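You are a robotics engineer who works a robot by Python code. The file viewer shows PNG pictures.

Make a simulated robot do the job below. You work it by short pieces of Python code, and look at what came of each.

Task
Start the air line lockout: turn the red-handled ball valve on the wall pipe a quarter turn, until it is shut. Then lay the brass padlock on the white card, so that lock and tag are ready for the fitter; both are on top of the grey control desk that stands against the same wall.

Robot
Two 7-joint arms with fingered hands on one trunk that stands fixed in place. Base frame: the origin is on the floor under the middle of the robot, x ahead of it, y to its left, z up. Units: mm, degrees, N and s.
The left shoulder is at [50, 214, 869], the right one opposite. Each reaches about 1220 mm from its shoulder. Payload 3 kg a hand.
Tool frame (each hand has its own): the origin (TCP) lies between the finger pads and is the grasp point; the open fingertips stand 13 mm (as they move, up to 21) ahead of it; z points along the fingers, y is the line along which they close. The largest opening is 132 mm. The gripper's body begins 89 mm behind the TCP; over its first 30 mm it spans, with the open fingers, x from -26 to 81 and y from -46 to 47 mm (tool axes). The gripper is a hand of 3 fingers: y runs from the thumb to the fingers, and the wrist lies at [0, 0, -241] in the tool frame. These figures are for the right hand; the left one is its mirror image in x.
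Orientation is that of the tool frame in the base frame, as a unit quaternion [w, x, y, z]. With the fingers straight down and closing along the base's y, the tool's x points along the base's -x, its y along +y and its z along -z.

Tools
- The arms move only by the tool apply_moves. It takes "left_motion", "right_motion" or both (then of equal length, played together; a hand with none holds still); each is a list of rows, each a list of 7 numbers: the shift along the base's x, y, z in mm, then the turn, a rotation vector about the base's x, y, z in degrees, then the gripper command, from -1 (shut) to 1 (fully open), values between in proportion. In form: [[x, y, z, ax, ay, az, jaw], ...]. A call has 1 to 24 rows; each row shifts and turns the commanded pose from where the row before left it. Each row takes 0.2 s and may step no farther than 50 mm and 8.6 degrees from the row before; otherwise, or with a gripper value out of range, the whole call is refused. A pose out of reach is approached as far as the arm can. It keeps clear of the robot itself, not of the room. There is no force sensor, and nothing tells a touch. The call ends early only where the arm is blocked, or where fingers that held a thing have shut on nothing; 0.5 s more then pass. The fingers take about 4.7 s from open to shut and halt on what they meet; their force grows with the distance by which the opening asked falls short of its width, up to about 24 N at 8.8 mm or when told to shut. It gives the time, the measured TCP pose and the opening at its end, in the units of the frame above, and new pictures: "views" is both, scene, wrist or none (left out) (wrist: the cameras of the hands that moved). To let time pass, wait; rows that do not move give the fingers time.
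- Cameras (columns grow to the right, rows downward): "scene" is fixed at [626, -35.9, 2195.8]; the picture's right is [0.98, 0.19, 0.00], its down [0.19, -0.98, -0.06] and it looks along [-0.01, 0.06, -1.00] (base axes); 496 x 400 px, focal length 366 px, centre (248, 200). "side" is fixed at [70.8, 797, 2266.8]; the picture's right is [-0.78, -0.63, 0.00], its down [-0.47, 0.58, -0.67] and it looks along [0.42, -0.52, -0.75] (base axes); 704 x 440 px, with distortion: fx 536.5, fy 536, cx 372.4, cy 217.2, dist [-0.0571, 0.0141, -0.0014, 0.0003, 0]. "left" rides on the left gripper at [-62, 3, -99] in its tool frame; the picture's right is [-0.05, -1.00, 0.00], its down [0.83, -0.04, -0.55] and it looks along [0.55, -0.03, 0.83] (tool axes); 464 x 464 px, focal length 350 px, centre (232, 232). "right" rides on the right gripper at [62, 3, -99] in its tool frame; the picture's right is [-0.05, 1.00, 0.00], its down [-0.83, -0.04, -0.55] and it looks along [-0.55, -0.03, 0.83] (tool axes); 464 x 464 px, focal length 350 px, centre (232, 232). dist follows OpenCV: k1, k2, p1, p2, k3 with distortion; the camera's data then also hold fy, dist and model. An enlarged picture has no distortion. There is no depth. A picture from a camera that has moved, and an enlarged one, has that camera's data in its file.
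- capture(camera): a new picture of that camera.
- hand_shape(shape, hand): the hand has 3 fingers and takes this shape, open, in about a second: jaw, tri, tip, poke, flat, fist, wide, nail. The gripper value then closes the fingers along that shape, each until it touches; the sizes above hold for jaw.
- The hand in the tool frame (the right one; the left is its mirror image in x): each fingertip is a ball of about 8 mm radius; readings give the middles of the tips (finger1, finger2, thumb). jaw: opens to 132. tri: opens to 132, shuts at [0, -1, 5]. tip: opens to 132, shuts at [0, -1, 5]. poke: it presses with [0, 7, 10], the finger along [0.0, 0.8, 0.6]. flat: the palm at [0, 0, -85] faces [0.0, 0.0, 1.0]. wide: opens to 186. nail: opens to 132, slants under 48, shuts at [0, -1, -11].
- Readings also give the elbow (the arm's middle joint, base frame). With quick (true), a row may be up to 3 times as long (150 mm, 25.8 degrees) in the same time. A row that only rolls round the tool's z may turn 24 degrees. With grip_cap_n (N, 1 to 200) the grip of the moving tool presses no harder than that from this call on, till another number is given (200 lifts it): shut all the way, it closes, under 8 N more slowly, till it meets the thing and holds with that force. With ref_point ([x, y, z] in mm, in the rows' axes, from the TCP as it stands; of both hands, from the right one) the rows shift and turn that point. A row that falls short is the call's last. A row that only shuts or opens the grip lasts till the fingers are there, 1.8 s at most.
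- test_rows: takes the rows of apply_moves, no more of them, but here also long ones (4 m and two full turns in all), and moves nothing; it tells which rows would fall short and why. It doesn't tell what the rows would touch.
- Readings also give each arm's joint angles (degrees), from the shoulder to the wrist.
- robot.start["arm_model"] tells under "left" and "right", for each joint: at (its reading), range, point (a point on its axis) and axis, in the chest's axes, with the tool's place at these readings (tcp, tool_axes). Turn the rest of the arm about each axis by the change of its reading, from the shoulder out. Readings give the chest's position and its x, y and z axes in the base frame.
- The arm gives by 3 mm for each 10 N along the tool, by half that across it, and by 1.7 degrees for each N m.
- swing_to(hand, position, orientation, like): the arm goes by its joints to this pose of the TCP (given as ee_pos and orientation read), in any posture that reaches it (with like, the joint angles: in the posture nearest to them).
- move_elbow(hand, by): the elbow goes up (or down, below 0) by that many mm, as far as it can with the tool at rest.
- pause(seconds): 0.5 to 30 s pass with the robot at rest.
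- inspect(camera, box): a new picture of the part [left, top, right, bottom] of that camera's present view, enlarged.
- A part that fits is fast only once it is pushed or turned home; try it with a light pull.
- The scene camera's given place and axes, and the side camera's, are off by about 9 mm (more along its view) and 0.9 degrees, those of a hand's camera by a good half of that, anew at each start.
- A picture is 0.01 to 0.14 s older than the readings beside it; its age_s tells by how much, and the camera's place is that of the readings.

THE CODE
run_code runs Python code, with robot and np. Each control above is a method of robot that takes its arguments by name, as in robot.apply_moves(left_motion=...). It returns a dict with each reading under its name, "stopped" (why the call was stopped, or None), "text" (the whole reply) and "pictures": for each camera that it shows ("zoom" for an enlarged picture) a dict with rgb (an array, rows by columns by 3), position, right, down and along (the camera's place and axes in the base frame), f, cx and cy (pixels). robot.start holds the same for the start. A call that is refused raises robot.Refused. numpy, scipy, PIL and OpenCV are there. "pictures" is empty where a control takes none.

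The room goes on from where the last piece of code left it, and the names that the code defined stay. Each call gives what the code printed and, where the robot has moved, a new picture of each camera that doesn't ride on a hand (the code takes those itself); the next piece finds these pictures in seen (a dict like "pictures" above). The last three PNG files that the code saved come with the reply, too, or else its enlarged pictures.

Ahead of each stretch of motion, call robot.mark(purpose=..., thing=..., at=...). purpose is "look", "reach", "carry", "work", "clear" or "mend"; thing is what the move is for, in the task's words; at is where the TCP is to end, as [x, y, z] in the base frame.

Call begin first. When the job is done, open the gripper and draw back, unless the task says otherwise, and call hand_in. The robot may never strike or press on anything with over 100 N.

Request:
begin()

```text
The code runs in /workdir/runs/start0.
t: 0.0
left_ee_pos: [559.5, 213.8, 1158.7]
left_orientation: [0.0, 0.0, 1.0, 0.0]
left_opening: 131.9
left_shape: jaw
left_fingertips: [[-12.2, 74.3, 5.3], [12.5, 74.0, 5.1], [-0.7, -75.1, 4.1]]
left_joint angles: [-2.8, 5.9, 1.7, 15.4, -3.3, 33.6, 91.2]
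left_elbow: [309.9, 218.6, 1466.0]
right_ee_pos: [413.1, -214.1, 1159.9]
right_orientation: [0.0, 0.001, 1.0, -0.001]
right_opening: 132.2
right_shape: jaw
right_fingertips: [[11.9, 73.5, 5.1], [-11.7, 73.7, 5.0], [-0.1, -75.1, 3.8]]
right_joint angles: [-1.4, -1.6, 1.0, 22.9, -2.0, 31.0, -88.6]
right_elbow: [164.4, -220.0, 1494.2]
chest position: [-0.5, 0.1, 952.4]
chest axes: [[1.0, 0.0, 0.0], [0.0, 1.0, 0.0], [0.0, 0.0, 1.0]]
at 0 s; pictures: scene, side
```

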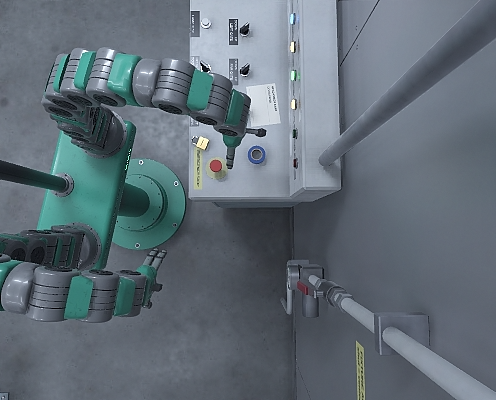

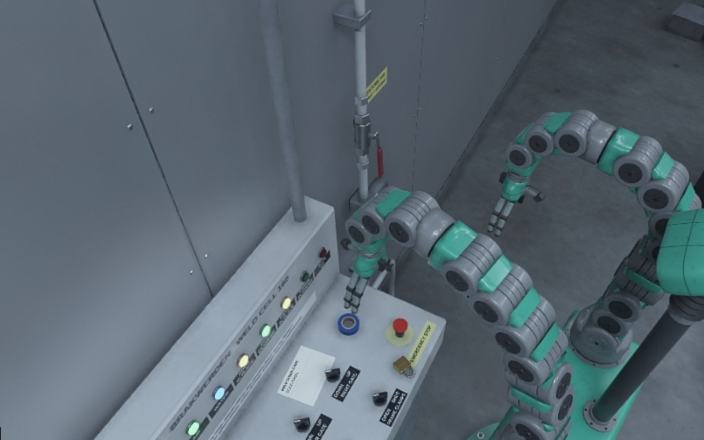

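```python
from PIL import Image
import json
print(robot.start.keys())
print(robot.start['text'])
print(robot.start['arm_model'])
def save(p,name):
    Image.fromarray(np.asarray(p['rgb']).astype(np.uint8)).save(name)
def meta(p): return {k:v for k,v in p.items() if k!='rgb'}
for k,p in robot.start['pictures'].items(): print(k, meta(p))
z1=robot.inspect(camera='scene',box=[270,245,370,335])['pictures']['zoom']; save(z1,'z1.png'); print(meta(z1), z1['rgb'].shape)
z2=robot.inspect(camera='side',box=[320,90,420,210])['pictures']['zoom']; save(z2,'z2.png'); print(meta(z2), z2['rgb'].shape)
z3=robot.inspect(camera='scene',box=[180,70,300,190])['pictures']['zoom']; save(z3,'z3.png')
```

```text
dict_keys(['stopped', 'text', 't', 'left_ee_pos', 'left_orientation', 'left_opening', 'left_shape', 'left_fingertips', 'left_joint angles', 'left_elbow', 'right_ee_pos', 'right_orientation', 'right_opening', 'right_shape', 'right_fingertips', 'right_joint angles', 'right_elbow', 'chest position', 'chest axes', 'pictures', 'arm_model'])
t: 0.0
left_ee_pos: [559.5, 213.8, 1158.7]
left_orientation: [0.0, 0.0, 1.0, 0.0]
left_opening: 131.9
left_shape: jaw
left_fingertips: [[-12.2, 74.3, 5.3], [12.5, 74.0, 5.1], [-0.7, -75.1, 4.1]]
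left_joint angles: [-2.8, 5.9, 1.7, 15.4, -3.3, 33.6, 91.2]
left_elbow: [309.9, 218.6, 1466.0]
right_ee_pos: [413.1, -214.1, 1159.9]
right_orientation: [0.0, 0.001, 1.0, -0.001]
right_opening: 132.2
right_shape: jaw
right_fingertips: [[11.9, 73.5, 5.1], [-11.7, 73.7, 5.0], [-0.1, -75.1, 3.8]]
right_joint angles: [-1.4, -1.6, 1.0, 22.9, -2.0, 31.0, -88.6]
right_elbow: [164.4, -220.0, 1494.2]
chest position: [-0.5, 0.1, 952.4]
chest axes: [[1.0, 0.0, 0.0], [0.0, 1.0, 0.0], [0.0, 0.0, 1.0]]
{'left': {'at': [-2.81, 5.88, 1.7, 15.4, -3.29, 33.57, 91.18], 'range': [[-141.0, 141.0], [-24.0, 37.0], [-36.0, 36.0], [-17.0, 37.0], [-164.0, 164.0], [-39.0, 39.0], [-172.0, 172.0]], 'point': [[50.0, 213.7, -85.0], [73.2, 212.6, 149.5], [119.2, 212.6, 293.9], [308.5, 219.1, 512.8], [382.9, 217.6, 526.9], [558.9, 214.0, 446.6], [558.9, 214.0, 386.6]], 'axis': [[0.0, 0.0, 1.0], [0.1473, 2.9964, 0.0], [-1.9036, 0.0936, 0.6062], [0.1241, 3.9917, -0.2263], [-0.9823, 0.02, -0.1861], [0.0612, 2.9994, -0.0006], [-0.0003, 0.0002, 1.0]], 'slides': [False, False, False, False, False, False, False], 'tcp': [559.0, 214.0, 205.2], 'tool_axes': [[-1.0, -0.0001, -0.0003], [-0.0001, 1.0, -0.0002], [0.0003, -0.0002, -1.0]]}, 'right': {'at': [-1.38, -1.58, 0.98, 22.95, -1.97, 30.99, -88.55], 'range': [[-141.0, 141.0], [-24.0, 37.0], [-36.0, 36.0], [-17.0, 37.0], [-164.0, 164.0], [-39.0, 39.0], [-172.0, 172.0]], 'point': [[50.0, -213.8, -85.0], [43.7, -213.9, 151.4], [31.3, -215.5, 302.4], [166.8, -220.0, 539.8], [242.5, -218.1, 543.7], [413.6, -213.8, 446.5], [413.6, -213.8, 386.5]], 'axis': [[0.0, 0.0, -1.0], [-0.0724, 2.9991, 0.0], [1.9926, 0.0481, 0.1653], [-0.1079, 3.9962, 0.1369], [0.9984, 0.0252, 0.0514], [-0.0757, 2.999, -0.0002], [-0.0004, -0.0001, -1.0]], 'slides': [False, False, False, False, False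, False, False], 'tcp': [413.5, -213.8, 205.2], 'tool_axes': [[-1.0, 0.0, 0.0004], [0.0, 1.0, -0.0001], [-0.0004, -0.0001, -1.0]]}}
scene {'position': array([ 626. ,  -35.9, 2195.8]), 'right': array([0.9823, 0.1876, 0.    ]), 'down': array([ 0.1872, -0.9805, -0.0598]), 'along': array([-0.0112,  0.0588, -0.9982]), 'f': 366.0, 'cx': 248.0, 'cy': 200.0, 'age_s': 0.047}
right {'position': array([ 351. , -209.8, 1256.5]), 'right': array([ 5.120e-02,  9.986e-01, -2.000e-04]), 'down': array([ 0.8308, -0.0426,  0.5549]), 'along': array([ 0.5541, -0.0286, -0.8319]), 'f': 349.6, 'cx': 232.0, 'cy': 232.0, 'age_s': 0.026}
left {'position': array([ 621. ,  216.3, 1258. ]), 'right': array([ 0.0506, -0.9987,  0.0017]), 'down': array([-0.8308, -0.0411,  0.555 ]), 'along': array([-0.5543, -0.0295, -0.8318]), 'f': 349.6, 'cx': 232.0, 'cy': 232.0, 'age_s': 0.043}
side {'position': array([  70.8,  797. , 2266.8]), 'right': array([-0.776 , -0.6307,  0.    ]), 'down': array([-0.4702,  0.5786, -0.6664]), 'along': array([ 0.4203, -0.5172, -0.7456]), 'f': 536.5, 'cx': 372.4, 'cy': 217.2, 'fy': 536.0, 'dist': array([-0.0571,  0.0141, -0.0014,  0.0003,  0.    ]), 'model': 'radial', 'age_s': 0.056}
{'position': array([ 626. ,  -35.9, 2195.8]), 'right': array([0.9823, 0.1876, 0.    ]), 'down': array([ 0.1872, -0.9805, -0.0598]), 'along': array([-0.0112,  0.0588, -0.9982]), 'f': 1626.7, 'cx': -72.0, 'cy': -200.0, 'age_s': 0.047} (400, 496, 3)
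{'position': array([  70.8,  797. , 2266.8]), 'right': array([-0.776 , -0.6307,  0.    ]), 'down': array([-0.4702,  0.5786, -0.6664]), 'along': array([ 0.4203, -0.5172, -0.7456]), 'f': 1966.0, 'cx': 360.7, 'cy': 467.8, 'age_s': 0.056} (442, 704, 3)
at 0 s; pictures: z1.png, z2.png, z3.png
```

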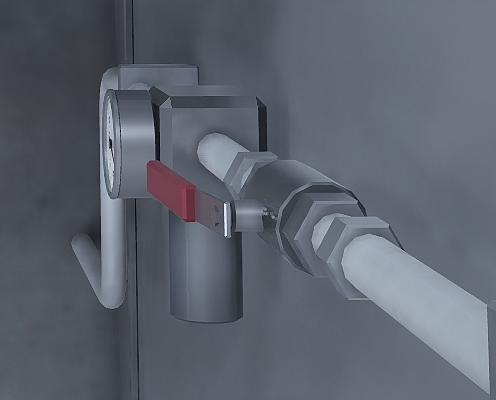

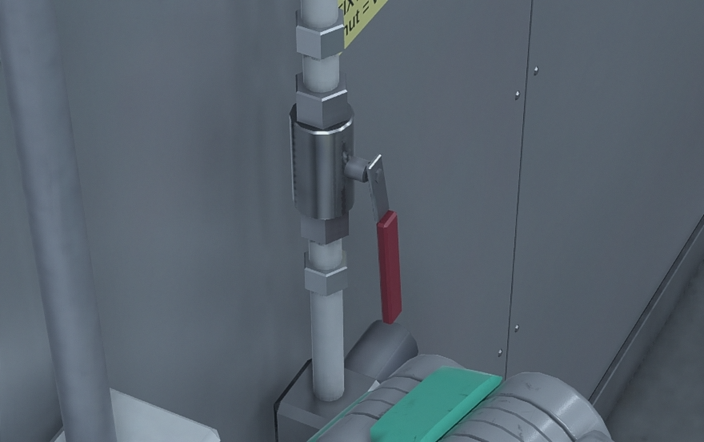

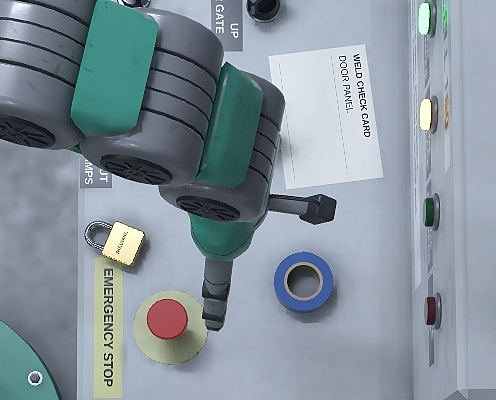

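```python
def zoom(cam,box,name=None):
    p=robot.inspect(camera=cam,box=box)['pictures']['zoom']
    if name: save(p,name)
    return p
def cap(cam,name=None):
    p=robot.capture(camera=cam)['pictures'][cam]
    if name: save(p,name)
    return p
z4=zoom('side',[350,60,410,110],'z4.png')
r0=cap('right','r0.png'); l0=cap('left','l0.png')
```

```text
at 0 s; pictures: z4.png, r0.png, l0.png
```

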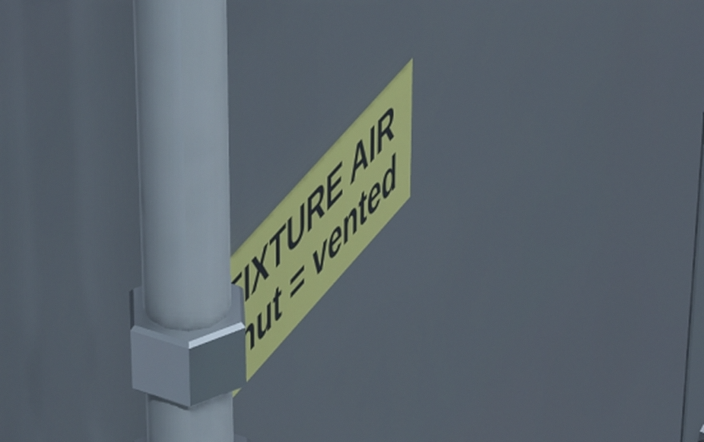

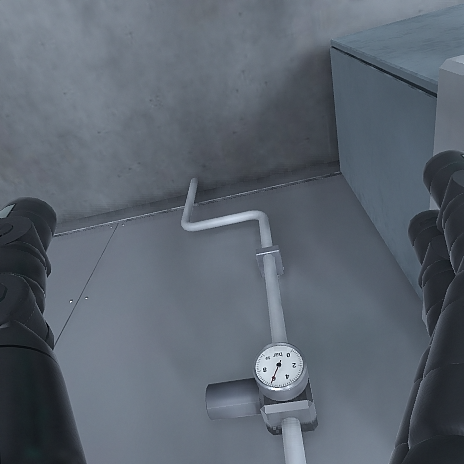

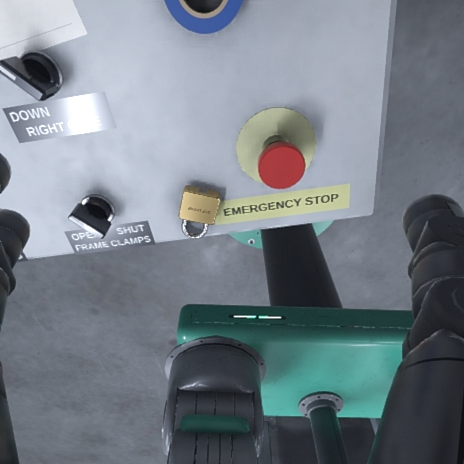

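```python
def ray(p,u,v):
    x=(u-p['cx'])/p['f']; y=(v-p['cy'])/p.get('fy',p['f'])
    if 'dist' in p:
        import cv2
        K=np.array([[p['f'],0,p['cx']],[0,p['fy'],p['cy']],[0,0,1.]])
        x,y=cv2.undistortPoints(np.array([[[u,v]]],float),K,np.array(p['dist']))[0,0]
    d=np.array(p['along'])+x*np.array(p['right'])+y*np.array(p['down'])
    return np.array(p['position'],float), d/np.linalg.norm(d)
def tri(*rays):
    A=np.zeros((3,3));b=np.zeros(3)
    for o,d in rays:
        M=np.eye(3)-np.outer(d,d);A+=M;b+=M@o
    X=np.linalg.solve(A,b)
    res=[np.linalg.norm(np.cross(X-o,d)) for o,d in rays]
    return X,np.round(res,1)
def proj(p,X):
    d=np.array(X,float)-p['position']
    x=d@p['right']/(d@p['along']); y=d@p['down']/(d@p['along'])
    if 'dist' in p:
        k1,k2,p1,p2,k3=p['dist']; r2=x*x+y*y; s=1+k1*r2+k2*r2*r2
        x,y=x*s+2*p1*x*y+p2*(r2+2*x*x), y*s+p1*(r2+2*y*y)+2*p2*x*y
    return np.array([p['cx']+p['f']*x,p['cy']+p.get('fy',p['f'])*y])
def atz(r,z):
    o,d=r; return o+d*(z-o[2])/d[2]
np.set_printoptions(precision=2,suppress=True)
za=zoom('scene',[290,268,345,312],'za.png')
zb=zoom('side',[330,110,410,185],'zb.png')
print(meta(za),meta(zb))
```

```text
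{'position': array([ 626. ,  -35.9, 2195.8]), 'right': array([0.98, 0.19, 0.  ]), 'down': array([ 0.19, -0.98, -0.06]), 'along': array([-0.01,  0.06, -1.  ]), 'f': 3300.8, 'cx': -378.8, 'cy': -611.6, 'age_s': 0.047} {'position': array([  70.8,  797. , 2266.8]), 'right': array([-0.78, -0.63,  0.  ]), 'down': array([-0.47,  0.58, -0.67]), 'along': array([ 0.42, -0.52, -0.75]), 'f': 3147.0, 'cx': 366.1, 'cy': 630.7, 'age_s': 0.056}
at 0 s; pictures: za.png, zb.png
```

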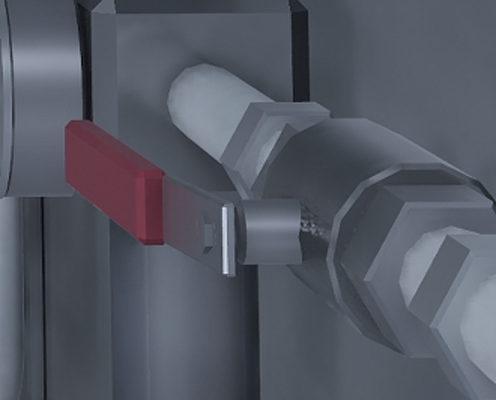

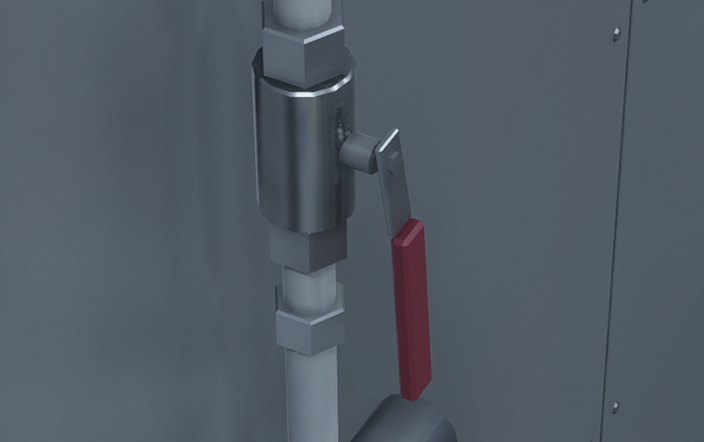

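```python
pts={'nut':((208,236),(395,162)),'platetop':((227,240),(388,141)),'redtop':((151,207),(407,230)),'redbot':((74,153),(416,387)),
'pt_a':((227,204),(378,153)),'pt_b':((228,276),(398,129))}
for k,(a,b) in pts.items():
    print(k,tri(ray(za,*a),ray(zb,*b)))
sc=robot.start['pictures']['scene']; sd=robot.start['pictures']['side']
# wall/floor line
for u,v in [(294,210),(295,300),(297,399)]: print(atz(ray(sc,u,v),0))
for u,v in [(56,235),(200,203),(339,172)]: print('r',atz(ray(r0,u,v),0))
# gauge
print(tri(ray(r0,279,365),ray(z1,110,146)))
zc=zoom('scene',[180,120,240,168],'zc.png')
zd=zoom('side',[370,335,440,385],'zd.png')
ze=zoom('left',[160,170,240,250],'ze.png')
```

```text
nut (array([ 835.12, -182.17, 1232.89]), array([9.8, 9.8]))
platetop (array([ 837.93, -180.09, 1246.33]), array([9.9, 9.9]))
redtop (array([ 826.05, -182.77, 1192.1 ]), array([10.7, 10.7]))
redbot (array([ 819.64, -186.2 , 1081.51]), array([11.9, 11.9]))
pt_a (array([ 836.35, -170.22, 1245.66]), array([10., 10.]))
pt_b (array([ 839.66, -189.96, 1246.99]), array([9.7, 9.7]))
[883.77  86.18   0.  ]
[ 985.47 -436.31    0.  ]
[1099.14 -992.86    0.  ]
r [ 1164.5  -1017.59     0.  ]
r [1038.71 -376.5     0.  ]
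r [929.9  175.54   0.  ]
(array([ 793.54, -179.78,  947.79]), array([15.3, 15.3]))
at 0 s; pictures: zc.png, zd.png, ze.png
```

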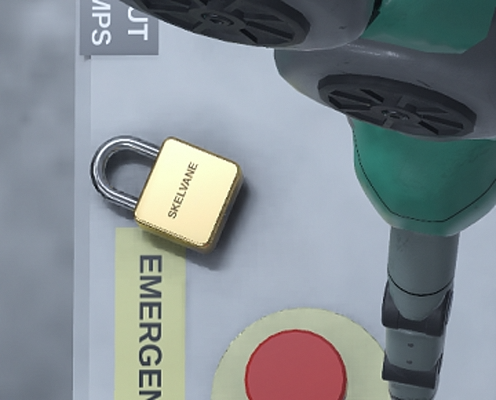

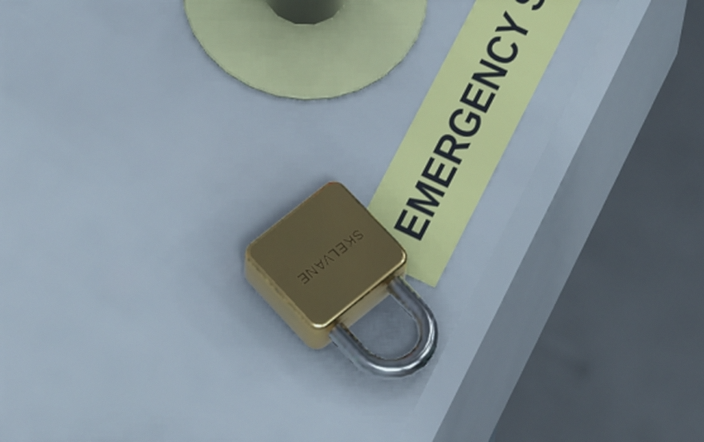

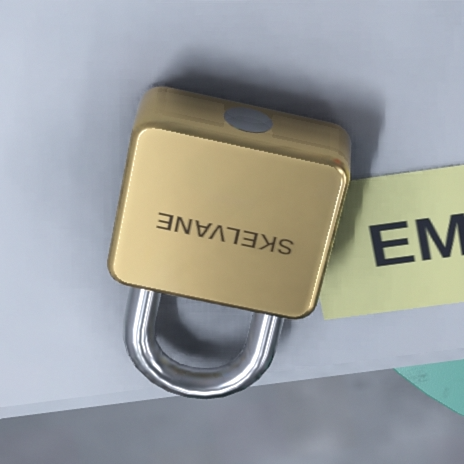

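```python
s1=zoom('scene',[185,110,285,200],'s1.png')
s2=zoom('side',[320,270,460,380],'s2.png')
s3=zoom('left',[170,80,400,260],'s3.png')
print(meta(s3), s3['rgb'].shape)
```

```text
{'position': array([ 621. ,  216.3, 1258. ]), 'right': array([ 0.05, -1.  ,  0.  ]), 'down': array([-0.83, -0.04,  0.56]), 'along': array([-0.55, -0.03, -0.83]), 'f': 705.3, 'cx': 125.1, 'cy': 357.1, 'age_s': 0.043} (464, 464, 3)
at 0 s; pictures: s1.png, s2.png, s3.png
```

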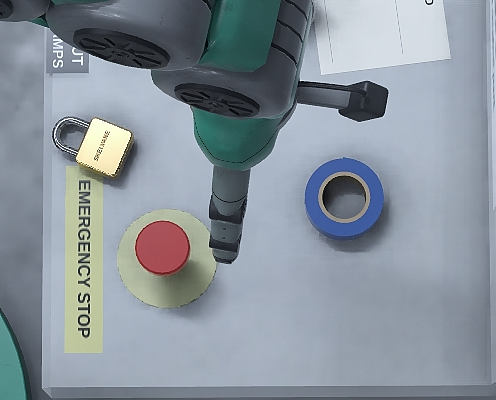

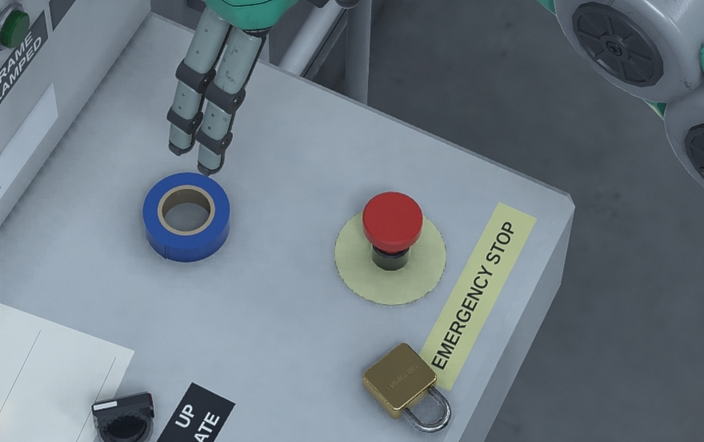

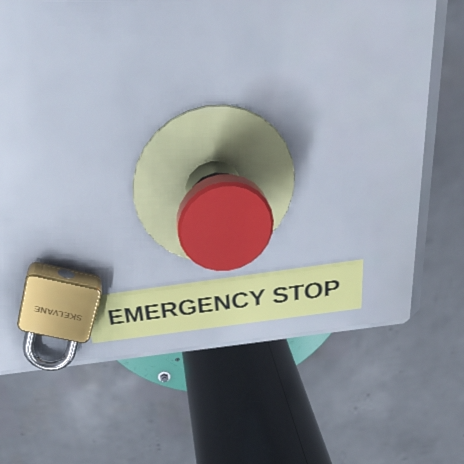

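```python
s4=zoom('scene',[125,240,185,300],'s4.png')
s5=zoom('side',[470,175,560,245],'s5.png')
s6=zoom('side',[325,250,405,320],'s6.png')
```

```text
at 0 s; pictures: s4.png, s5.png, s6.png
```

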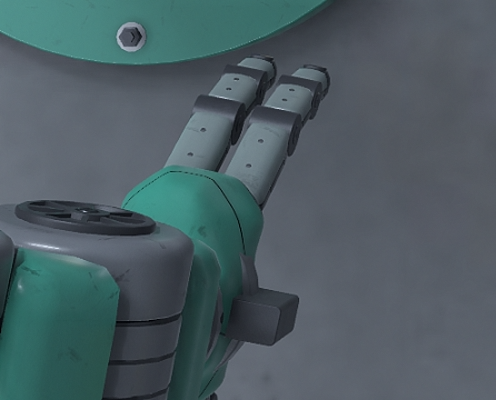

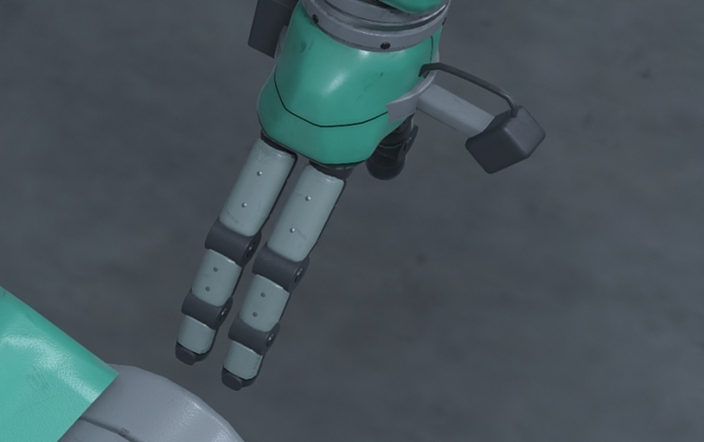

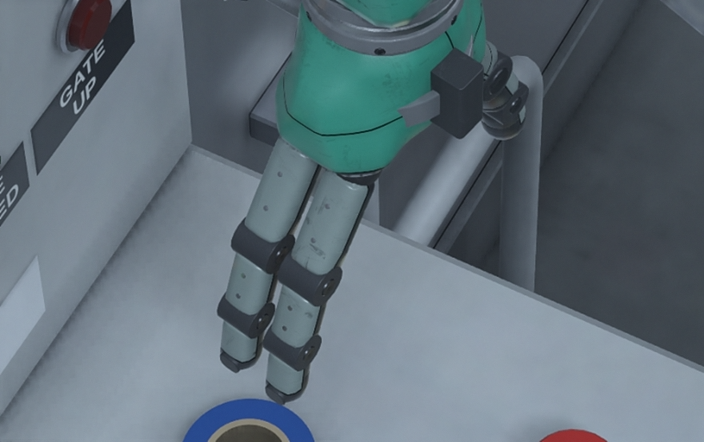

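```python
from scipy.spatial.transform import Rotation as Rot
def Rq(q): return Rot.from_quat([q[1],q[2],q[3],q[0]])
def qR(R): 
    q=R.as_quat(); return [q[3],q[0],q[1],q[2]]
st=robot.start
tips={}
for h in ['left','right']:
    R=Rq(st[h+'_orientation']); tips[h]=np.array(st[h+'_ee_pos'])+R.apply(st[h+'_fingertips'])
    print(h,tips[h])
for n,p,h in [('s4',s4,'right'),('s5',s5,'right'),('s6',s6,'left'),('s1',s1,'left')]:
    print(n,[proj(p,t) for t in tips[h]], 8*p['f']/np.linalg.norm(tips[h][0]-p['position']))
s7=zoom('right',[190,320,334,464],'s7.png')
s8=zoom('scene',[275,250,335,325],'s8.png')
s9=zoom('right',[40,160,340,320],'s9.png')
```

```text
left [[ 571.7  288.1 1153.4]
 [ 547.   287.8 1153.6]
 [ 560.2  138.7 1154.6]]
right [[ 401.35 -140.59 1154.65]
 [ 424.95 -140.43 1154.75]
 [ 413.05 -289.21 1156.25]]
s4 [array([301.78,  22.75]), array([356.3,  32.9]), array([257.  , 377.54])] 18.23963353460815
s5 [array([228.51, 365.29]), array([181.08, 339.2 ]), array([373.2 , 157.38])] 18.009388930260865
s6 [array([223.71, 341.06]), array([272.69, 374.87]), array([485.28, 112.29])] 20.361357057802408
s1 [array([317.22,  -7.39]), array([279.91, -14.03]), array([256.43, 212.21])] 11.906944569181919
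at 0 s; pictures: s7.png, s8.png, s9.png
```

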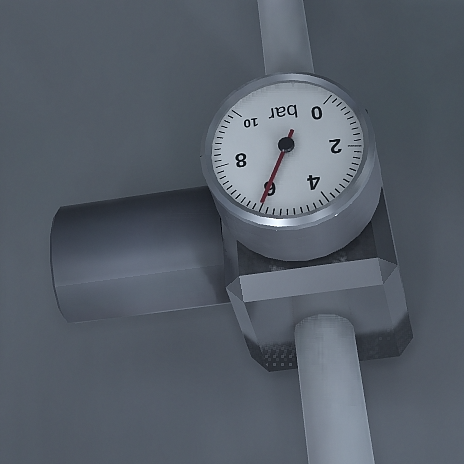

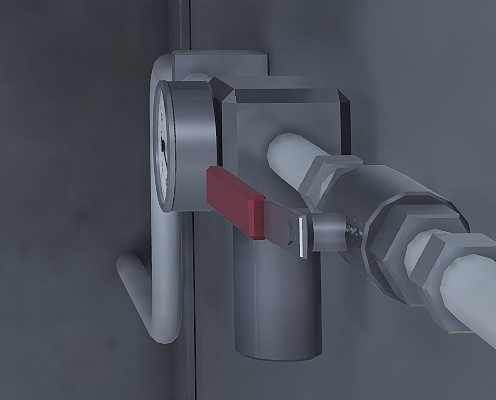

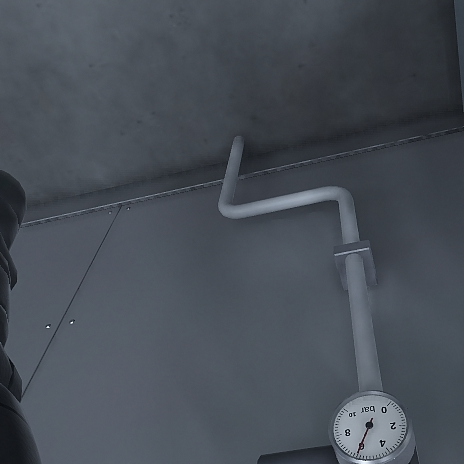

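```python
from scipy.optimize import least_squares
# observations: name -> list of (camname, pic, (u,v), sigma px)
known={'rf1':tips['right'][0],'rf2':tips['right'][1],'lf1':tips['left'][0],'lf2':tips['left'][1],'lt':tips['left'][2]}
obs={
'rf1':[('scene',s4,(257,73),3),('side',s5,(238,374),3)],
'rf2':[('scene',s4,(311,82),3),('side',s5,(191,349),3)],
'lf1':[('side',s6,(237,354),3)],'lf2':[('side',s6,(284,387),3)],
'lt':[('scene',s1,(225,252),3)],
'lab1':[('scene',s1,(103,352),1),('side',s2,(500,203),1),('left',s3,(363,260),1)],
'lab2':[('scene',s1,(65,352),1),('side',s2,(537,219),1),('left',s3,(361,308),1)],
'lab3':[('scene',zc,(115,228),1.5),('side',zd,(436,287),1.5),('left',ze,(324,320),2)],
'btn':[('scene',s1,(162,247),1.5),('side',s2,(392,217),2),('left',s3,(225,226),2)],
'card1':[('scene',s1,(321,74),1),('side',s2,(134,351),1),('left',l0,(87,34),1)],
'tape':[('scene',s1,(344,197),1.5),('side',s2,(186,210),1.5)],
'gauge':[('right',s7,(286,145),1.5),('scene',s8,(164,146),2)],
'pipeb':[('right',s7,(325,330),6),('scene',s8,(288,153),3),('side',z2,(329,391),3)],
'pfloor':[('right',s9,(238,140),2),('scene',s8,(127,263),3)],
}
for k,(a,b) in pts.items(): obs[k]=[('scene',za,a,3),('side',zb,b,3)]
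cams=['scene','side','left','right']
def corr(p,c):
    # c: 6 params in camera axes (shift mm, rot deg)
    B=np.array([p['right'],p['down'],p['along']],float).T
    U,_,Vt=np.linalg.svd(B); B=U@Vt
    B2=B@Rot.from_rotvec(np.radians(c[3:])).as_matrix()
    q={k:v for k,v in p.items() if k!='rgb'}
    q.update(position=np.array(p['position'])+B@c[:3],right=B2[:,0],down=B2[:,1],along=B2[:,2]); return q
def bundle(extra=None,verbose=True):
    names=[k for k in obs if k not in known]
    X0=[tri(*[ray(p,*uv) for _,p,uv,_ in obs[k]])[0] for k in names]
    def unpack(x):
        C={c:x[6*i:6*i+6] for i,c in enumerate(cams)}
        P=dict(known); P.update({k:x[24+3*i:27+3*i] for i,k in enumerate(names)})
        return C,P
    def f(x):
        C,P=unpack(x); r=[]
        for c in cams:
            s=1 if c in('scene','side') else .55
            r+=list(C[c]/(s*np.array([6,6,9,.6,.6,.6])))
        for k,l in obs.items():
            for c,p,uv,s in l: r+=list((proj(corr(p,C[c]),P[k])-uv)/s)
        if extra: r+=list(extra(P))
        return np.array(r)
    sol=least_squares(f,np.r_[np.zeros(24),np.ravel(X0)],x_scale='jac')
    C,P=unpack(sol.x)
    cov=np.linalg.inv(sol.jac.T@sol.jac); sg=np.sqrt(np.diag(cov))
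    if verbose:
        for c in cams: print(c,C[c])
        for k,l in obs.items():
            s=sg[24+3*names.index(k):27+3*names.index(k)] if k in names else ''
            print(k,P[k],s,[np.round(proj(corr(p,C[c]),P[k])-uv,1).tolist() for c,p,uv,_ in l])
    return C,P
def ex(P): return [(P['lab1'][2]-P['card1'][2])/1,(P['lab3'][2]-P['card1'][2])/1,(P['lab2'][2]-P['card1'][2])/1]
C,P=bundle(ex)
```

```text
scene [ 8.11 -3.11 -7.16  1.06  0.58 -0.21]
side [ 1.36 -0.82 -1.69  0.17 -0.25  0.2 ]
left [ 5.19  2.47 -1.13 -0.08  0.19  0.18]
right [-1.15  1.28 -1.23 -0.15 -0.15  0.02]
rf1 [ 401.35 -140.59 1154.65]  [[0.9, -0.3], [2.2, 0.2]]
rf2 [ 424.95 -140.43 1154.75]  [[1.3, 1.0], [1.7, -0.7]]
lf1 [ 571.7  288.1 1153.4]  [[-0.2, -1.0]]
lf2 [ 547.   287.8 1153.6]  [[1.8, -0.3]]
lt [ 560.2  138.7 1154.6]  [[3.5, -3.5]]
lab1 [462.24  75.76 923.91] [1.03 1.16 2.32] [[-0.9, 0.3], [-0.7, -0.5], [-0.3, -0.0]]
lab2 [433.46  70.03 924.15] [1.03 1.16 2.32] [[-0.2, 0.4], [-0.3, -0.1], [-0.2, 0.1]]
lab3 [403.76 216.43 924.19] [1.09 1.12 2.31] [[-0.1, -0.6], [-0.5, 0.3], [1.0, 0.1]]
btn [498.45 159.42 973.8 ] [1.19 1.19 2.68] [[1.1, 0.3], [-0.3, 1.1], [0.5, 1.1]]
card1 [589.33 329.01 924.16] [1.39 1.32 2.3 ] [[-0.1, -0.0], [0.5, 0.3], [-0.2, -0.6]]
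tape [626.51 230.73 942.59] [1.53 1.44 3.1 ] [[0.1, -0.1], [0.1, 0.0]]
gauge [ 817.25 -165.46  930.22] [2.31 2.02 5.12] [[-0.2, 0.0], [0.0, -0.4]]
pipeb [ 886.18 -150.61  981.39] [2.72 2.27 4.84] [[1.5, 1.1], [-0.0, 1.0], [-0.1, 1.2]]
pfloor [ 931.38 -393.18   23.21] [ 9.2   7.9  33.73] [[-0.3, 0.1], [0.0, -0.3]]
nut [ 837.85 -161.43 1253.73] [1.77 1.77 3.43] [[-0.7, 0.3], [-1.2, -0.2]]
platetop [ 840.53 -159.66 1266.85] [1.78 1.77 3.4 ] [[-0.3, 0.1], [-0.6, -0.1]]
redtop [ 828.7  -161.58 1213.78] [1.74 1.75 3.51] [[0.5, -0.2], [0.9, 0.1]]
redbot [ 822.22 -163.15 1106.33] [1.8  1.82 3.91] [[1.3, -0.6], [2.3, 0.3]]
pt_a [ 838.96 -149.98 1266.2 ] [1.77 1.74 3.36] [[-0.2, 0.1], [-0.4, -0.1]]
pt_b [ 842.31 -169.3  1267.5 ] [1.8  1.8  3.43] [[-0.7, 0.3], [-1.3, -0.2]]
at 0 s; pictures: none, as the robot has not moved
```

```python
yaw=np.radians(11.4)
n=np.array([np.cos(yaw),np.sin(yaw),0]); t=np.array([-np.sin(yaw),np.cos(yaw),0]); up=np.array([0,0,1.])
for k in ['nut','platetop','redtop','redbot','pipeb','gauge','lab1','lab3','card1']: print(k,np.array([P[k]@n,P[k]@t,P[k][2]]))
def W(a,b,c): return a*n+b*t+c*up
cmd={h:(np.array(st[h+'_ee_pos'],float),Rq(st[h+'_orientation'])) for h in ['left','right']}
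def ease(N,a=0.25):
    # trapezoid speed profile
    u=(np.arange(N)+.5)/N; v=np.minimum(1,np.minimum(u,1-u)/a+.15); s=np.cumsum(v); return s/s[-1]
def rows_from(p0,R0,poses,jaws):
    rows=[]
    for (p,R),j in zip(poses,jaws):
        rows.append([*map(float,p-p0),*map(float,np.degrees((R*R0.inv()).as_rotvec())),float(j)]); p0,R0=p,R
    return rows
def line(p0,R0,p1,R1,N,a=.25):
    rv=(R1*R0.inv()).as_rotvec()
    return [(p0+(p1-p0)*s,Rot.from_rotvec(rv*s)*R0) for s in ease(N,a)]
def jaw(w): return 2*w/132-1
Rg=Rot.from_matrix(np.array([-up,t,n]).T)
piv=W(779,-322.5,1253.7)
g=piv-118*up
pre=g-75*n
p1=line(*cmd['right'],pre,Rg,15)
r1=rows_from(*cmd['right'],p1,np.linspace(1,jaw(64),15))
print(np.max([np.linalg.norm(r[:3]) for r in r1]),np.max([np.linalg.norm(r[3:6]) for r in r1]))
arc=[(piv+Rot.from_rotvec(n*np.radians(a)).apply(g-piv),Rot.from_rotvec(n*np.radians(a))*Rg) for a in np.linspace(15,90,6)]
allp=p1+[(g,Rg)]+arc+[(arc[-1][0]-100*n,arc[-1][1])]
res=robot.test_rows(right_motion=rows_from(*cmd['right'],allp,[0]*len(allp)))
print(res)
arc2=[(piv+Rot.from_rotvec(n*np.radians(a)).apply(g-piv),Rot.from_rotvec(n*np.radians(a))*Rg) for a in -np.linspace(15,90,6)]
allp=p1+[(g,Rg)]+arc2
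print(robot.test_rows(right_motion=rows_from(*cmd['right'],allp,[0]*len(allp)))['text'])
zoom('scene',[335,335,395,400],'a.png');zoom('side',[355,122,395,152],'b.png');zoom('scene',[305,280,335,305],'c.png');
```

```text
nut [ 789.42 -323.86 1253.73]
platetop [ 792.39 -322.65 1266.85]
redtop [ 780.41 -322.19 1213.78]
redbot [ 773.75 -322.45 1106.33]
pipeb [ 838.93 -322.79  981.39]
gauge [ 768.42 -323.73  930.22]
lab1 [468.09 -17.1  923.91]
lab3 [438.57 132.35 924.19]
card1 [642.74 206.03 924.16]
27.936890076629208 7.364874841572802
{'stopped': None, 'text': 'every row is in reach\nright fingertips at the last pose, as now bent (base frame): [[709.0, -53.0, 1326.0], [713.0, -77.0, 1326.0], [710.0, -65.0, 1177.0]]', 'every row is in reach': '', 'right fingertips at the last pose, as now bent (base frame)': [[709.0, -53.0, 1326.0], [713.0, -77.0, 1326.0], [710.0, -65.0, 1177.0]], 'pictures': {}}
every row is in reach
right fingertips at the last pose, as now bent (base frame): [[858.0, -288.0, 1178.0], [853.0, -265.0, 1178.0], [855.0, -277.0, 1327.0]]
at 0 s; pictures: scene, side, a.png, b.png, c.png
```

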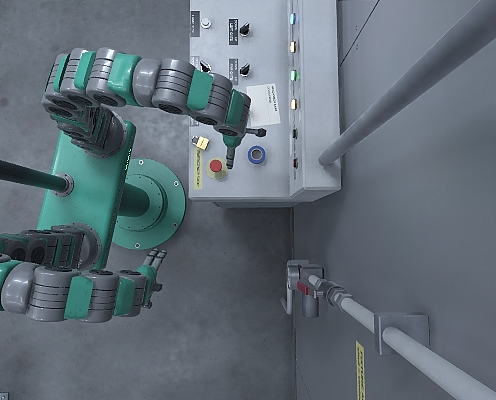

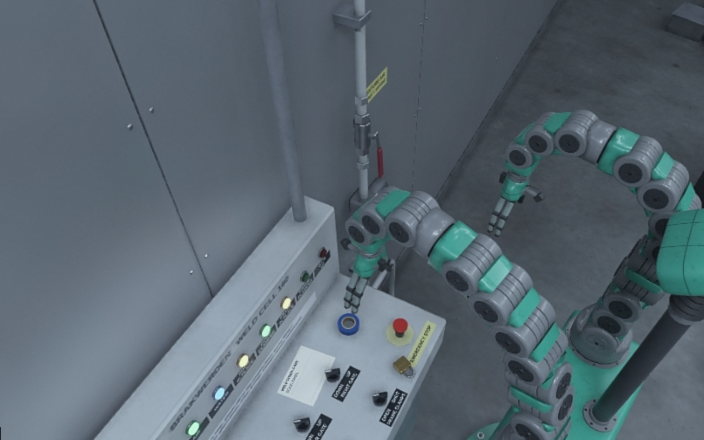

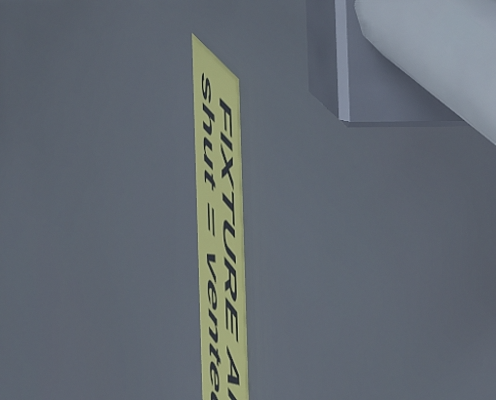

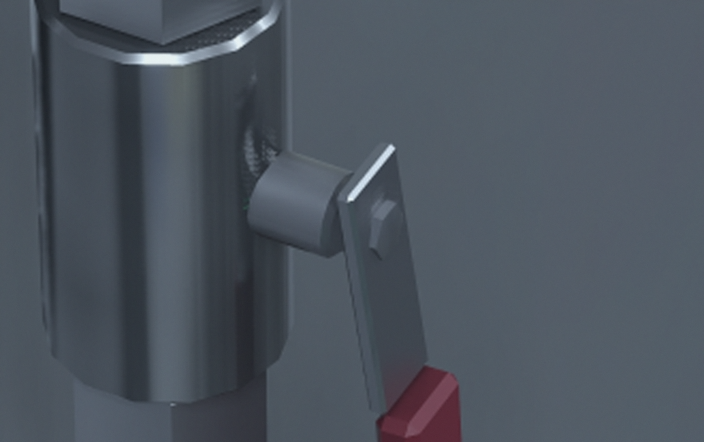

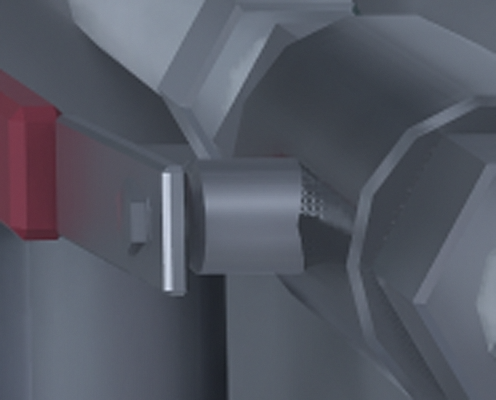

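```python
last={}
def go(h,poses,jaws,**kw):
    if np.isscalar(jaws): jaws=[jaws]*len(poses)
    rows=rows_from(*cmd[h],poses,jaws)
    r=robot.apply_moves(**{h+'_motion':rows},**kw)
    cmd[h]=poses[-1]; last['r']=r
    e=np.array(r[h+'_ee_pos'])-cmd[h][0]; er=np.degrees((Rq(r[h+'_orientation'])*cmd[h][1].inv()).as_rotvec())
    print('t',r['t'],'stopped',r['stopped'],'pos',r[h+'_ee_pos'],'err',e,er,'open',r[h+'_opening'],'tips',r[h+'_fingertips'],'q',r[h+'_joint angles'])
    return r
robot.mark(purpose='reach',thing='red handle of the ball valve',at=[float(x) for x in g])
r=go('right',p1,np.linspace(1,jaw(60),15),views='wrist')
print(r['text'])
ra=r['pictures']['right']; save(ra,'ra.png'); ra_read=r
```

```text
t 3.6 stopped None pos [752.9, -176.8, 1135.1] err [-0.96  0.19 -0.6 ] [-0.01  0.08  0.13] open 59.1 tips [[11.8, 36.1, 4.3], [-11.9, 36.5, 5.0], [0.3, -40.3, 4.5]] q [3.1, 5.4, 11.4, 34.5, -23.1, -19.7, -100.9]
t: 3.6
left_ee_pos: [559.5, 213.8, 1158.7]
left_orientation: [0.0, 0.0, 1.0, 0.0]
left_opening: 131.9
left_shape: jaw
left_fingertips: [[-12.2, 74.3, 5.3], [12.5, 74.0, 5.1], [-0.7, -75.1, 4.1]]
left_joint angles: [-2.8, 5.9, 1.7, 15.4, -3.3, 33.6, 91.2]
left_elbow: [305.9, 219.1, 1468.8]
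right_ee_pos: [752.9, -176.8, 1135.1]
right_orientation: [0.703, -0.071, 0.704, 0.071]
right_opening: 59.1
right_shape: jaw
right_fingertips: [[11.8, 36.1, 4.3], [-11.9, 36.5, 5.0], [0.3, -40.3, 4.5]]
right_joint angles: [3.1, 5.4, 11.4, 34.5, -23.1, -19.7, -100.9]
right_elbow: [329.4, -298.9, 1326.8]
right joints allow a turn about the tool's z of: [310.0, -140.0]
chest position: [-0.5, 0.1, 952.4]
chest axes: [[1.0, 0.0, 0.0], [0.0, 1.0, 0.0], [0.0, 0.0, 1.0]]
at 4 s; pictures: scene, side, ra.png
```

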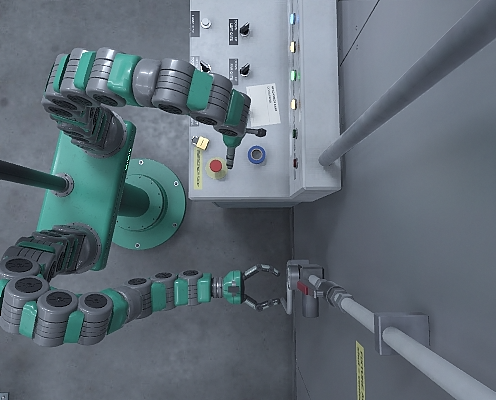

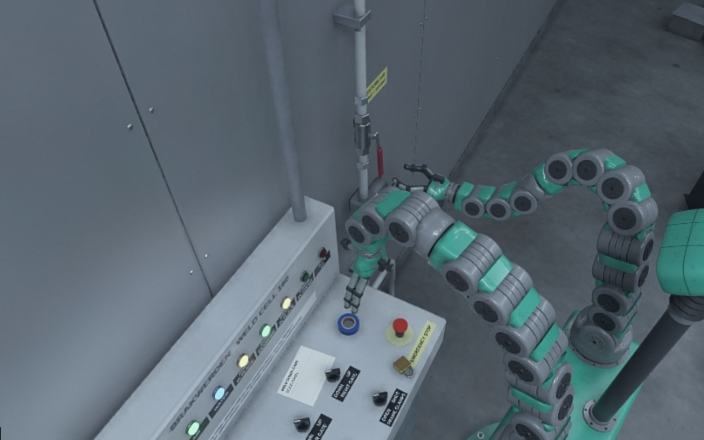

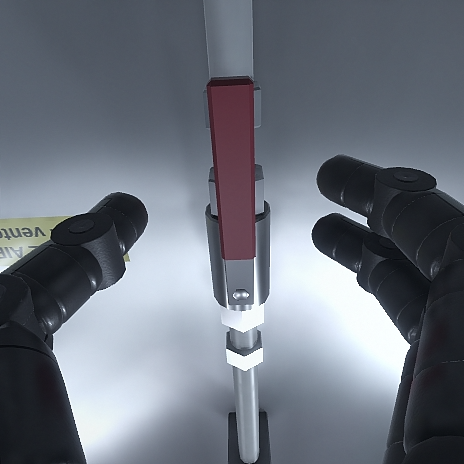

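```python
rz=zoom('right',[190,230,290,330],'rz.png')
rz2=zoom('right',[190,50,270,130])
sz=zoom('scene',[250,255,330,319],'sz.png')
dz=zoom('side',[350,125,450,200],'dz.png')
for k in ['nut','platetop','redtop','redbot','pt_a','pt_b']: print(k,proj(corr(ra,C['right']),P[k]),proj(corr(rz,C['right']),P[k]))
def tipsof(r,h): return np.array(r[h+'_ee_pos'])+Rq(r[h+'_orientation']).apply(r[h+'_fingertips'])
T=tipsof(ra_read,'right')
for x in T: print(x,proj(corr(ra,C['right']),x),proj(ra,x),proj(corr(sz,C['scene']),x),proj(corr(dz,C['side']),x))
```

```text
nut [240.92 297.31] [236.27 312.35]
platetop [243.11 306.99] [246.46 357.24]
redtop [241.27 262.33] [237.93 150.05]
redbot [231.74  89.49] [ 193.68 -651.91]
pt_a [255.96 305.53] [306.07 350.45]
pt_b [230.31 308.25] [187.04 363.09]
[ 749.88 -140.57 1123.3 ] [345.52 181.85] [342.15 186.28] [162.67 114.02] [324.64 359.33]
[ 750.52 -140.04 1147.  ] [337.96 239.68] [334.82 244.24] [168.75 119.35] [324.23 326.32]
[ 765.36 -215.39 1134.79] [123.1  221.72] [117.71 226.17] [167.87 284.22] [388.22 253.03]
at 4 s; pictures: rz.png, sz.png, dz.png
```

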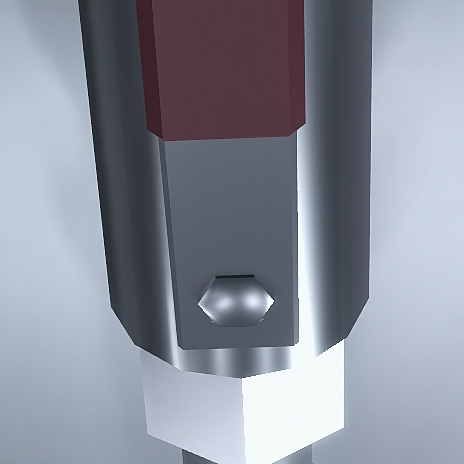

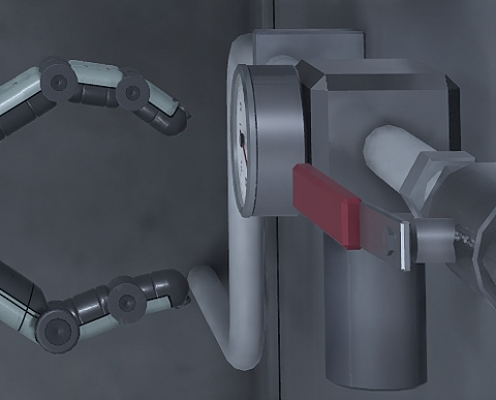

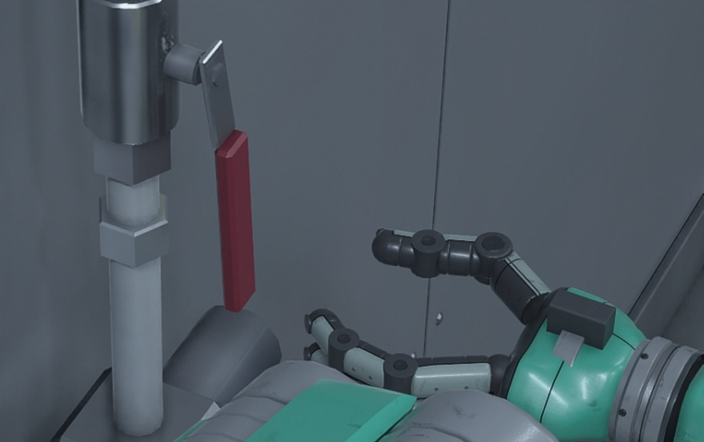

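```python
known.update(a1=T[0],a2=T[1],at=T[2])
obs['a1']=[('right',ra,(340,178),2.5)]
obs['a2']=[('right',ra,(333,235),2.5),('scene',sz,(173,120),2.5),('side',dz,(320,322),3)]
obs['at']=[('right',ra,(125,215),2.5),('scene',sz,(172,286),2.5),('side',dz,(387,249),2.5)]
obs['nut'].append(('right',rz,(236,303),3))
obs['pt_a'].append(('right',rz,(299,341),4)); obs['pt_b'].append(('right',rz,(178,343),4))
obs['redbot'].append(('right',ra,(230,81),2))
C,P=bundle(ex)
for k in ['nut','platetop','pt_a','pt_b','redtop','redbot','pipeb','gauge','lab1','lab3','card1']: print(k,np.array([P[k]@n,P[k]@t,P[k][2]]))
```

```text
scene [ 8.06 -1.44 -3.83  1.14  0.54 -0.16]
side [-1.39 -2.9   1.99  0.05 -0.11  0.2 ]
left [ 5.43  2.65 -0.05 -0.1   0.18  0.22]
right [-0.5   3.45 -4.22 -0.03 -0.13 -0.06]
rf1 [ 401.35 -140.59 1154.65]  [[1.3, 0.6], [2.1, -1.4]]
rf2 [ 424.95 -140.43 1154.75]  [[1.9, 1.8], [1.4, -2.5]]
lf1 [ 571.7  288.1 1153.4]  [[-1.5, -0.8]]
lf2 [ 547.   287.8 1153.6]  [[0.7, -0.0]]
lt [ 560.2  138.7 1154.6]  [[4.5, -4.3]]
lab1 [461.56  75.7  923.77] [0.9  1.01 2.  ] [[-1.0, 0.3], [-0.8, -0.6], [-0.3, 0.0]]
lab2 [432.84  70.   924.02] [0.91 1.02 2.01] [[-0.2, 0.4], [-0.3, -0.2], [-0.3, 0.1]]
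lab3 [403.36 216.15 924.15] [0.95 0.99 2.02] [[0.0, -0.7], [-0.4, 0.3], [1.0, 0.1]]
btn [497.83 159.18 973.59] [1.05 1.08 2.49] [[1.1, 0.2], [-0.3, 1.1], [0.6, 1.0]]
card1 [588.63 328.36 924.06] [1.1  1.11 1.98] [[0.0, -0.1], [0.6, 0.3], [-0.1, -0.6]]
tape [625.64 230.21 942.31] [1.27 1.24 2.79] [[0.2, -0.1], [0.2, 0.0]]
gauge [ 814.84 -164.53  934.23] [1.86 1.29 3.29] [[-0.3, 0.1], [0.0, -0.8]]
pipeb [ 883.49 -149.69  984.06] [2.22 1.73 3.68] [[1.0, -1.1], [-0.1, 0.1], [-0.2, -0.7]]
pfloor [ 927.64 -390.95   28.89] [ 8.34  6.57 29.94] [[-0.0, 0.0], [0.0, -0.0]]
nut [ 836.17 -161.05 1253.19] [0.87 0.66 1.22] [[-0.7, -1.3], [-1.1, -0.9], [-0.8, 0.0]]
platetop [ 839.21 -159.84 1265.26] [1.26 1.15 2.75] [[-0.2, 0.1], [-0.3, -0.0]]
redtop [ 827.33 -161.69 1212.33] [1.23 1.17 2.86] [[0.6, -0.2], [1.1, 0.1]]
redbot [ 821.2  -163.49 1103.12] [1.06 0.8  1.09] [[1.6, -0.2], [1.9, 2.2], [-0.2, 0.5]]
pt_a [ 837.42 -150.31 1265.33] [0.88 0.73 1.34] [[-0.4, 0.7], [0.5, -1.1], [1.2, -0.8]]
pt_b [ 841.32 -169.89 1264.89] [0.89 0.73 1.33] [[-0.3, 1.3], [-1.0, 0.8], [0.9, 0.1]]
a1 [ 749.88 -140.57 1123.3 ]  [[0.6, -0.4]]
a2 [ 750.52 -140.04 1147.  ]  [[0.7, -0.4], [-1.3, 0.1], [2.4, 1.6]]
at [ 765.36 -215.39 1134.79]  [[-1.2, 1.5], [-1.0, -0.4], [-0.7, 1.1]]
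nut [ 787.84 -323.15 1253.19]
platetop [ 791.06 -322.56 1265.26]
pt_a [ 791.19 -312.86 1265.33]
pt_b [ 791.14 -332.83 1264.89]
redtop [ 779.05 -322.03 1212.33]
redbot [ 772.68 -322.58 1103.12]
pipeb [ 836.47 -321.36  984.06]
gauge [ 766.25 -322.35  934.23]
lab1 [467.42 -17.02 923.77]
lab3 [438.13 132.16 924.15]
card1 [641.92 205.53 924.06]
at 4 s; pictures: none, as the robot has not moved
```

```python
piv=W(772.5,-322.7,1253.2)
g=piv-120*up+0.8*t
robot.mark(purpose='reach',thing='red handle of the ball valve',at=[float(x) for x in g])
pp=line(*cmd['right'],g,Rg,6,a=.4)
r=go('right',pp+[(g,Rg)],list(np.linspace(jaw(56),jaw(38),6))+[-1],views='wrist')
rb=r['pictures']['right']; save(rb,'rb.png'); rb_read=r
zoom('scene',[265,262,330,314],'sz.png'); zoom('side',[350,125,450,200],'dz.png');
```

```text
t 6.8 stopped None pos [823.7, -161.9, 1133.4] err [2.81 0.96 0.2 ] [ 0.09 -0.07  0.21] open 17.4 tips [[11.4, 15.3, 5.4], [-11.6, 15.9, 4.7], [-0.3, -17.0, 4.2]] q [-3.2, 8.1, 12.3, 30.6, -22.0, -17.8, -99.8]
at 7 s; pictures: scene, side, rb.png, sz.png, dz.png
```

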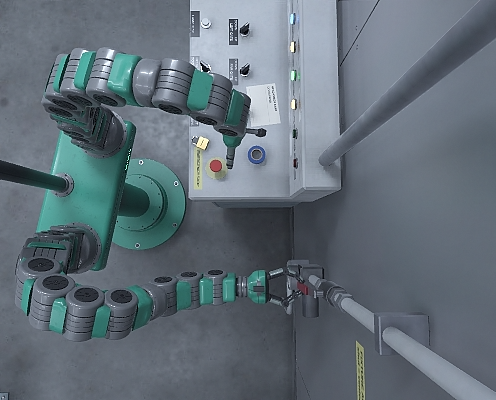

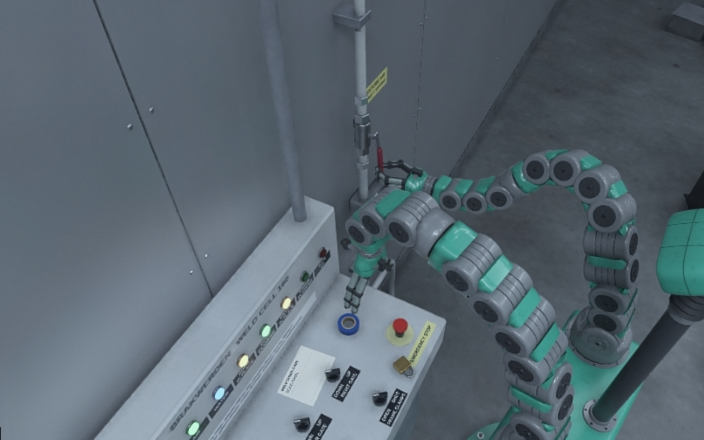

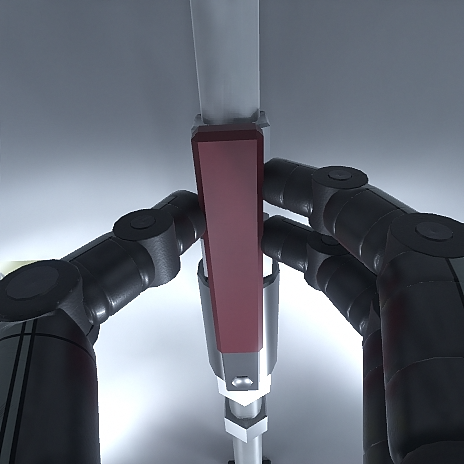

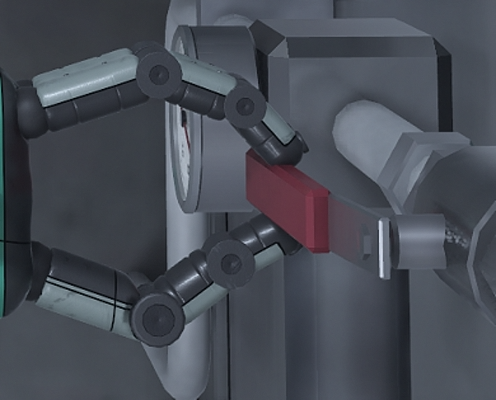

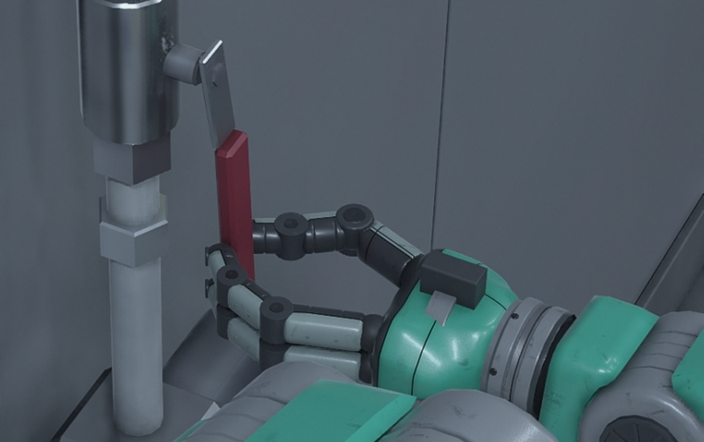

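```python
def arcpose(a,dn=0):
    Q=Rot.from_rotvec(n*np.radians(a)); return (piv+Q.apply(g-piv)+dn*n,Q*Rg)
def ang(r):
    T=tipsof(r,'right'); c=(T[0]+T[1])/4+T[2]/2-piv
    return np.degrees(np.arctan2(c@t,-c[2])), np.hypot(c@t,c[2]), c@n
print(ang(rb_read))
robot.mark(purpose='work',thing='red handle of the ball valve',at=[float(x) for x in arcpose(90)[0]])
r=go('right',[arcpose(a) for a in (1.2,2.8,4.5)],-1,views='wrist')
print(ang(r))
rc=r['pictures']['right']; save(rc,'rc.png')
zoom('scene',[265,262,330,314],'sz.png'); zoom('side',[350,125,450,200],'dz.png');
```

```text
(np.float64(0.23962398452128417), np.float64(119.59476268023894), np.float64(7.57582349174349))
t 7.7 stopped None pos [820.8, -159.2, 1134.2] err [ 1.78 -5.57  0.57] [-0.32 -0.23 -0.12] open 17.5 tips [[12.0, 12.1, 3.7], [-12.0, 13.2, 4.8], [0.2, -21.7, 4.3]] q [-4.4, 8.0, 13.5, 30.6, -21.4, -17.7, -98.3]
(np.float64(-0.0534531654372162), np.float64(119.41386970083373), np.float64(4.906143094342879))
at 8 s; pictures: scene, side, rc.png, sz.png, dz.png
```

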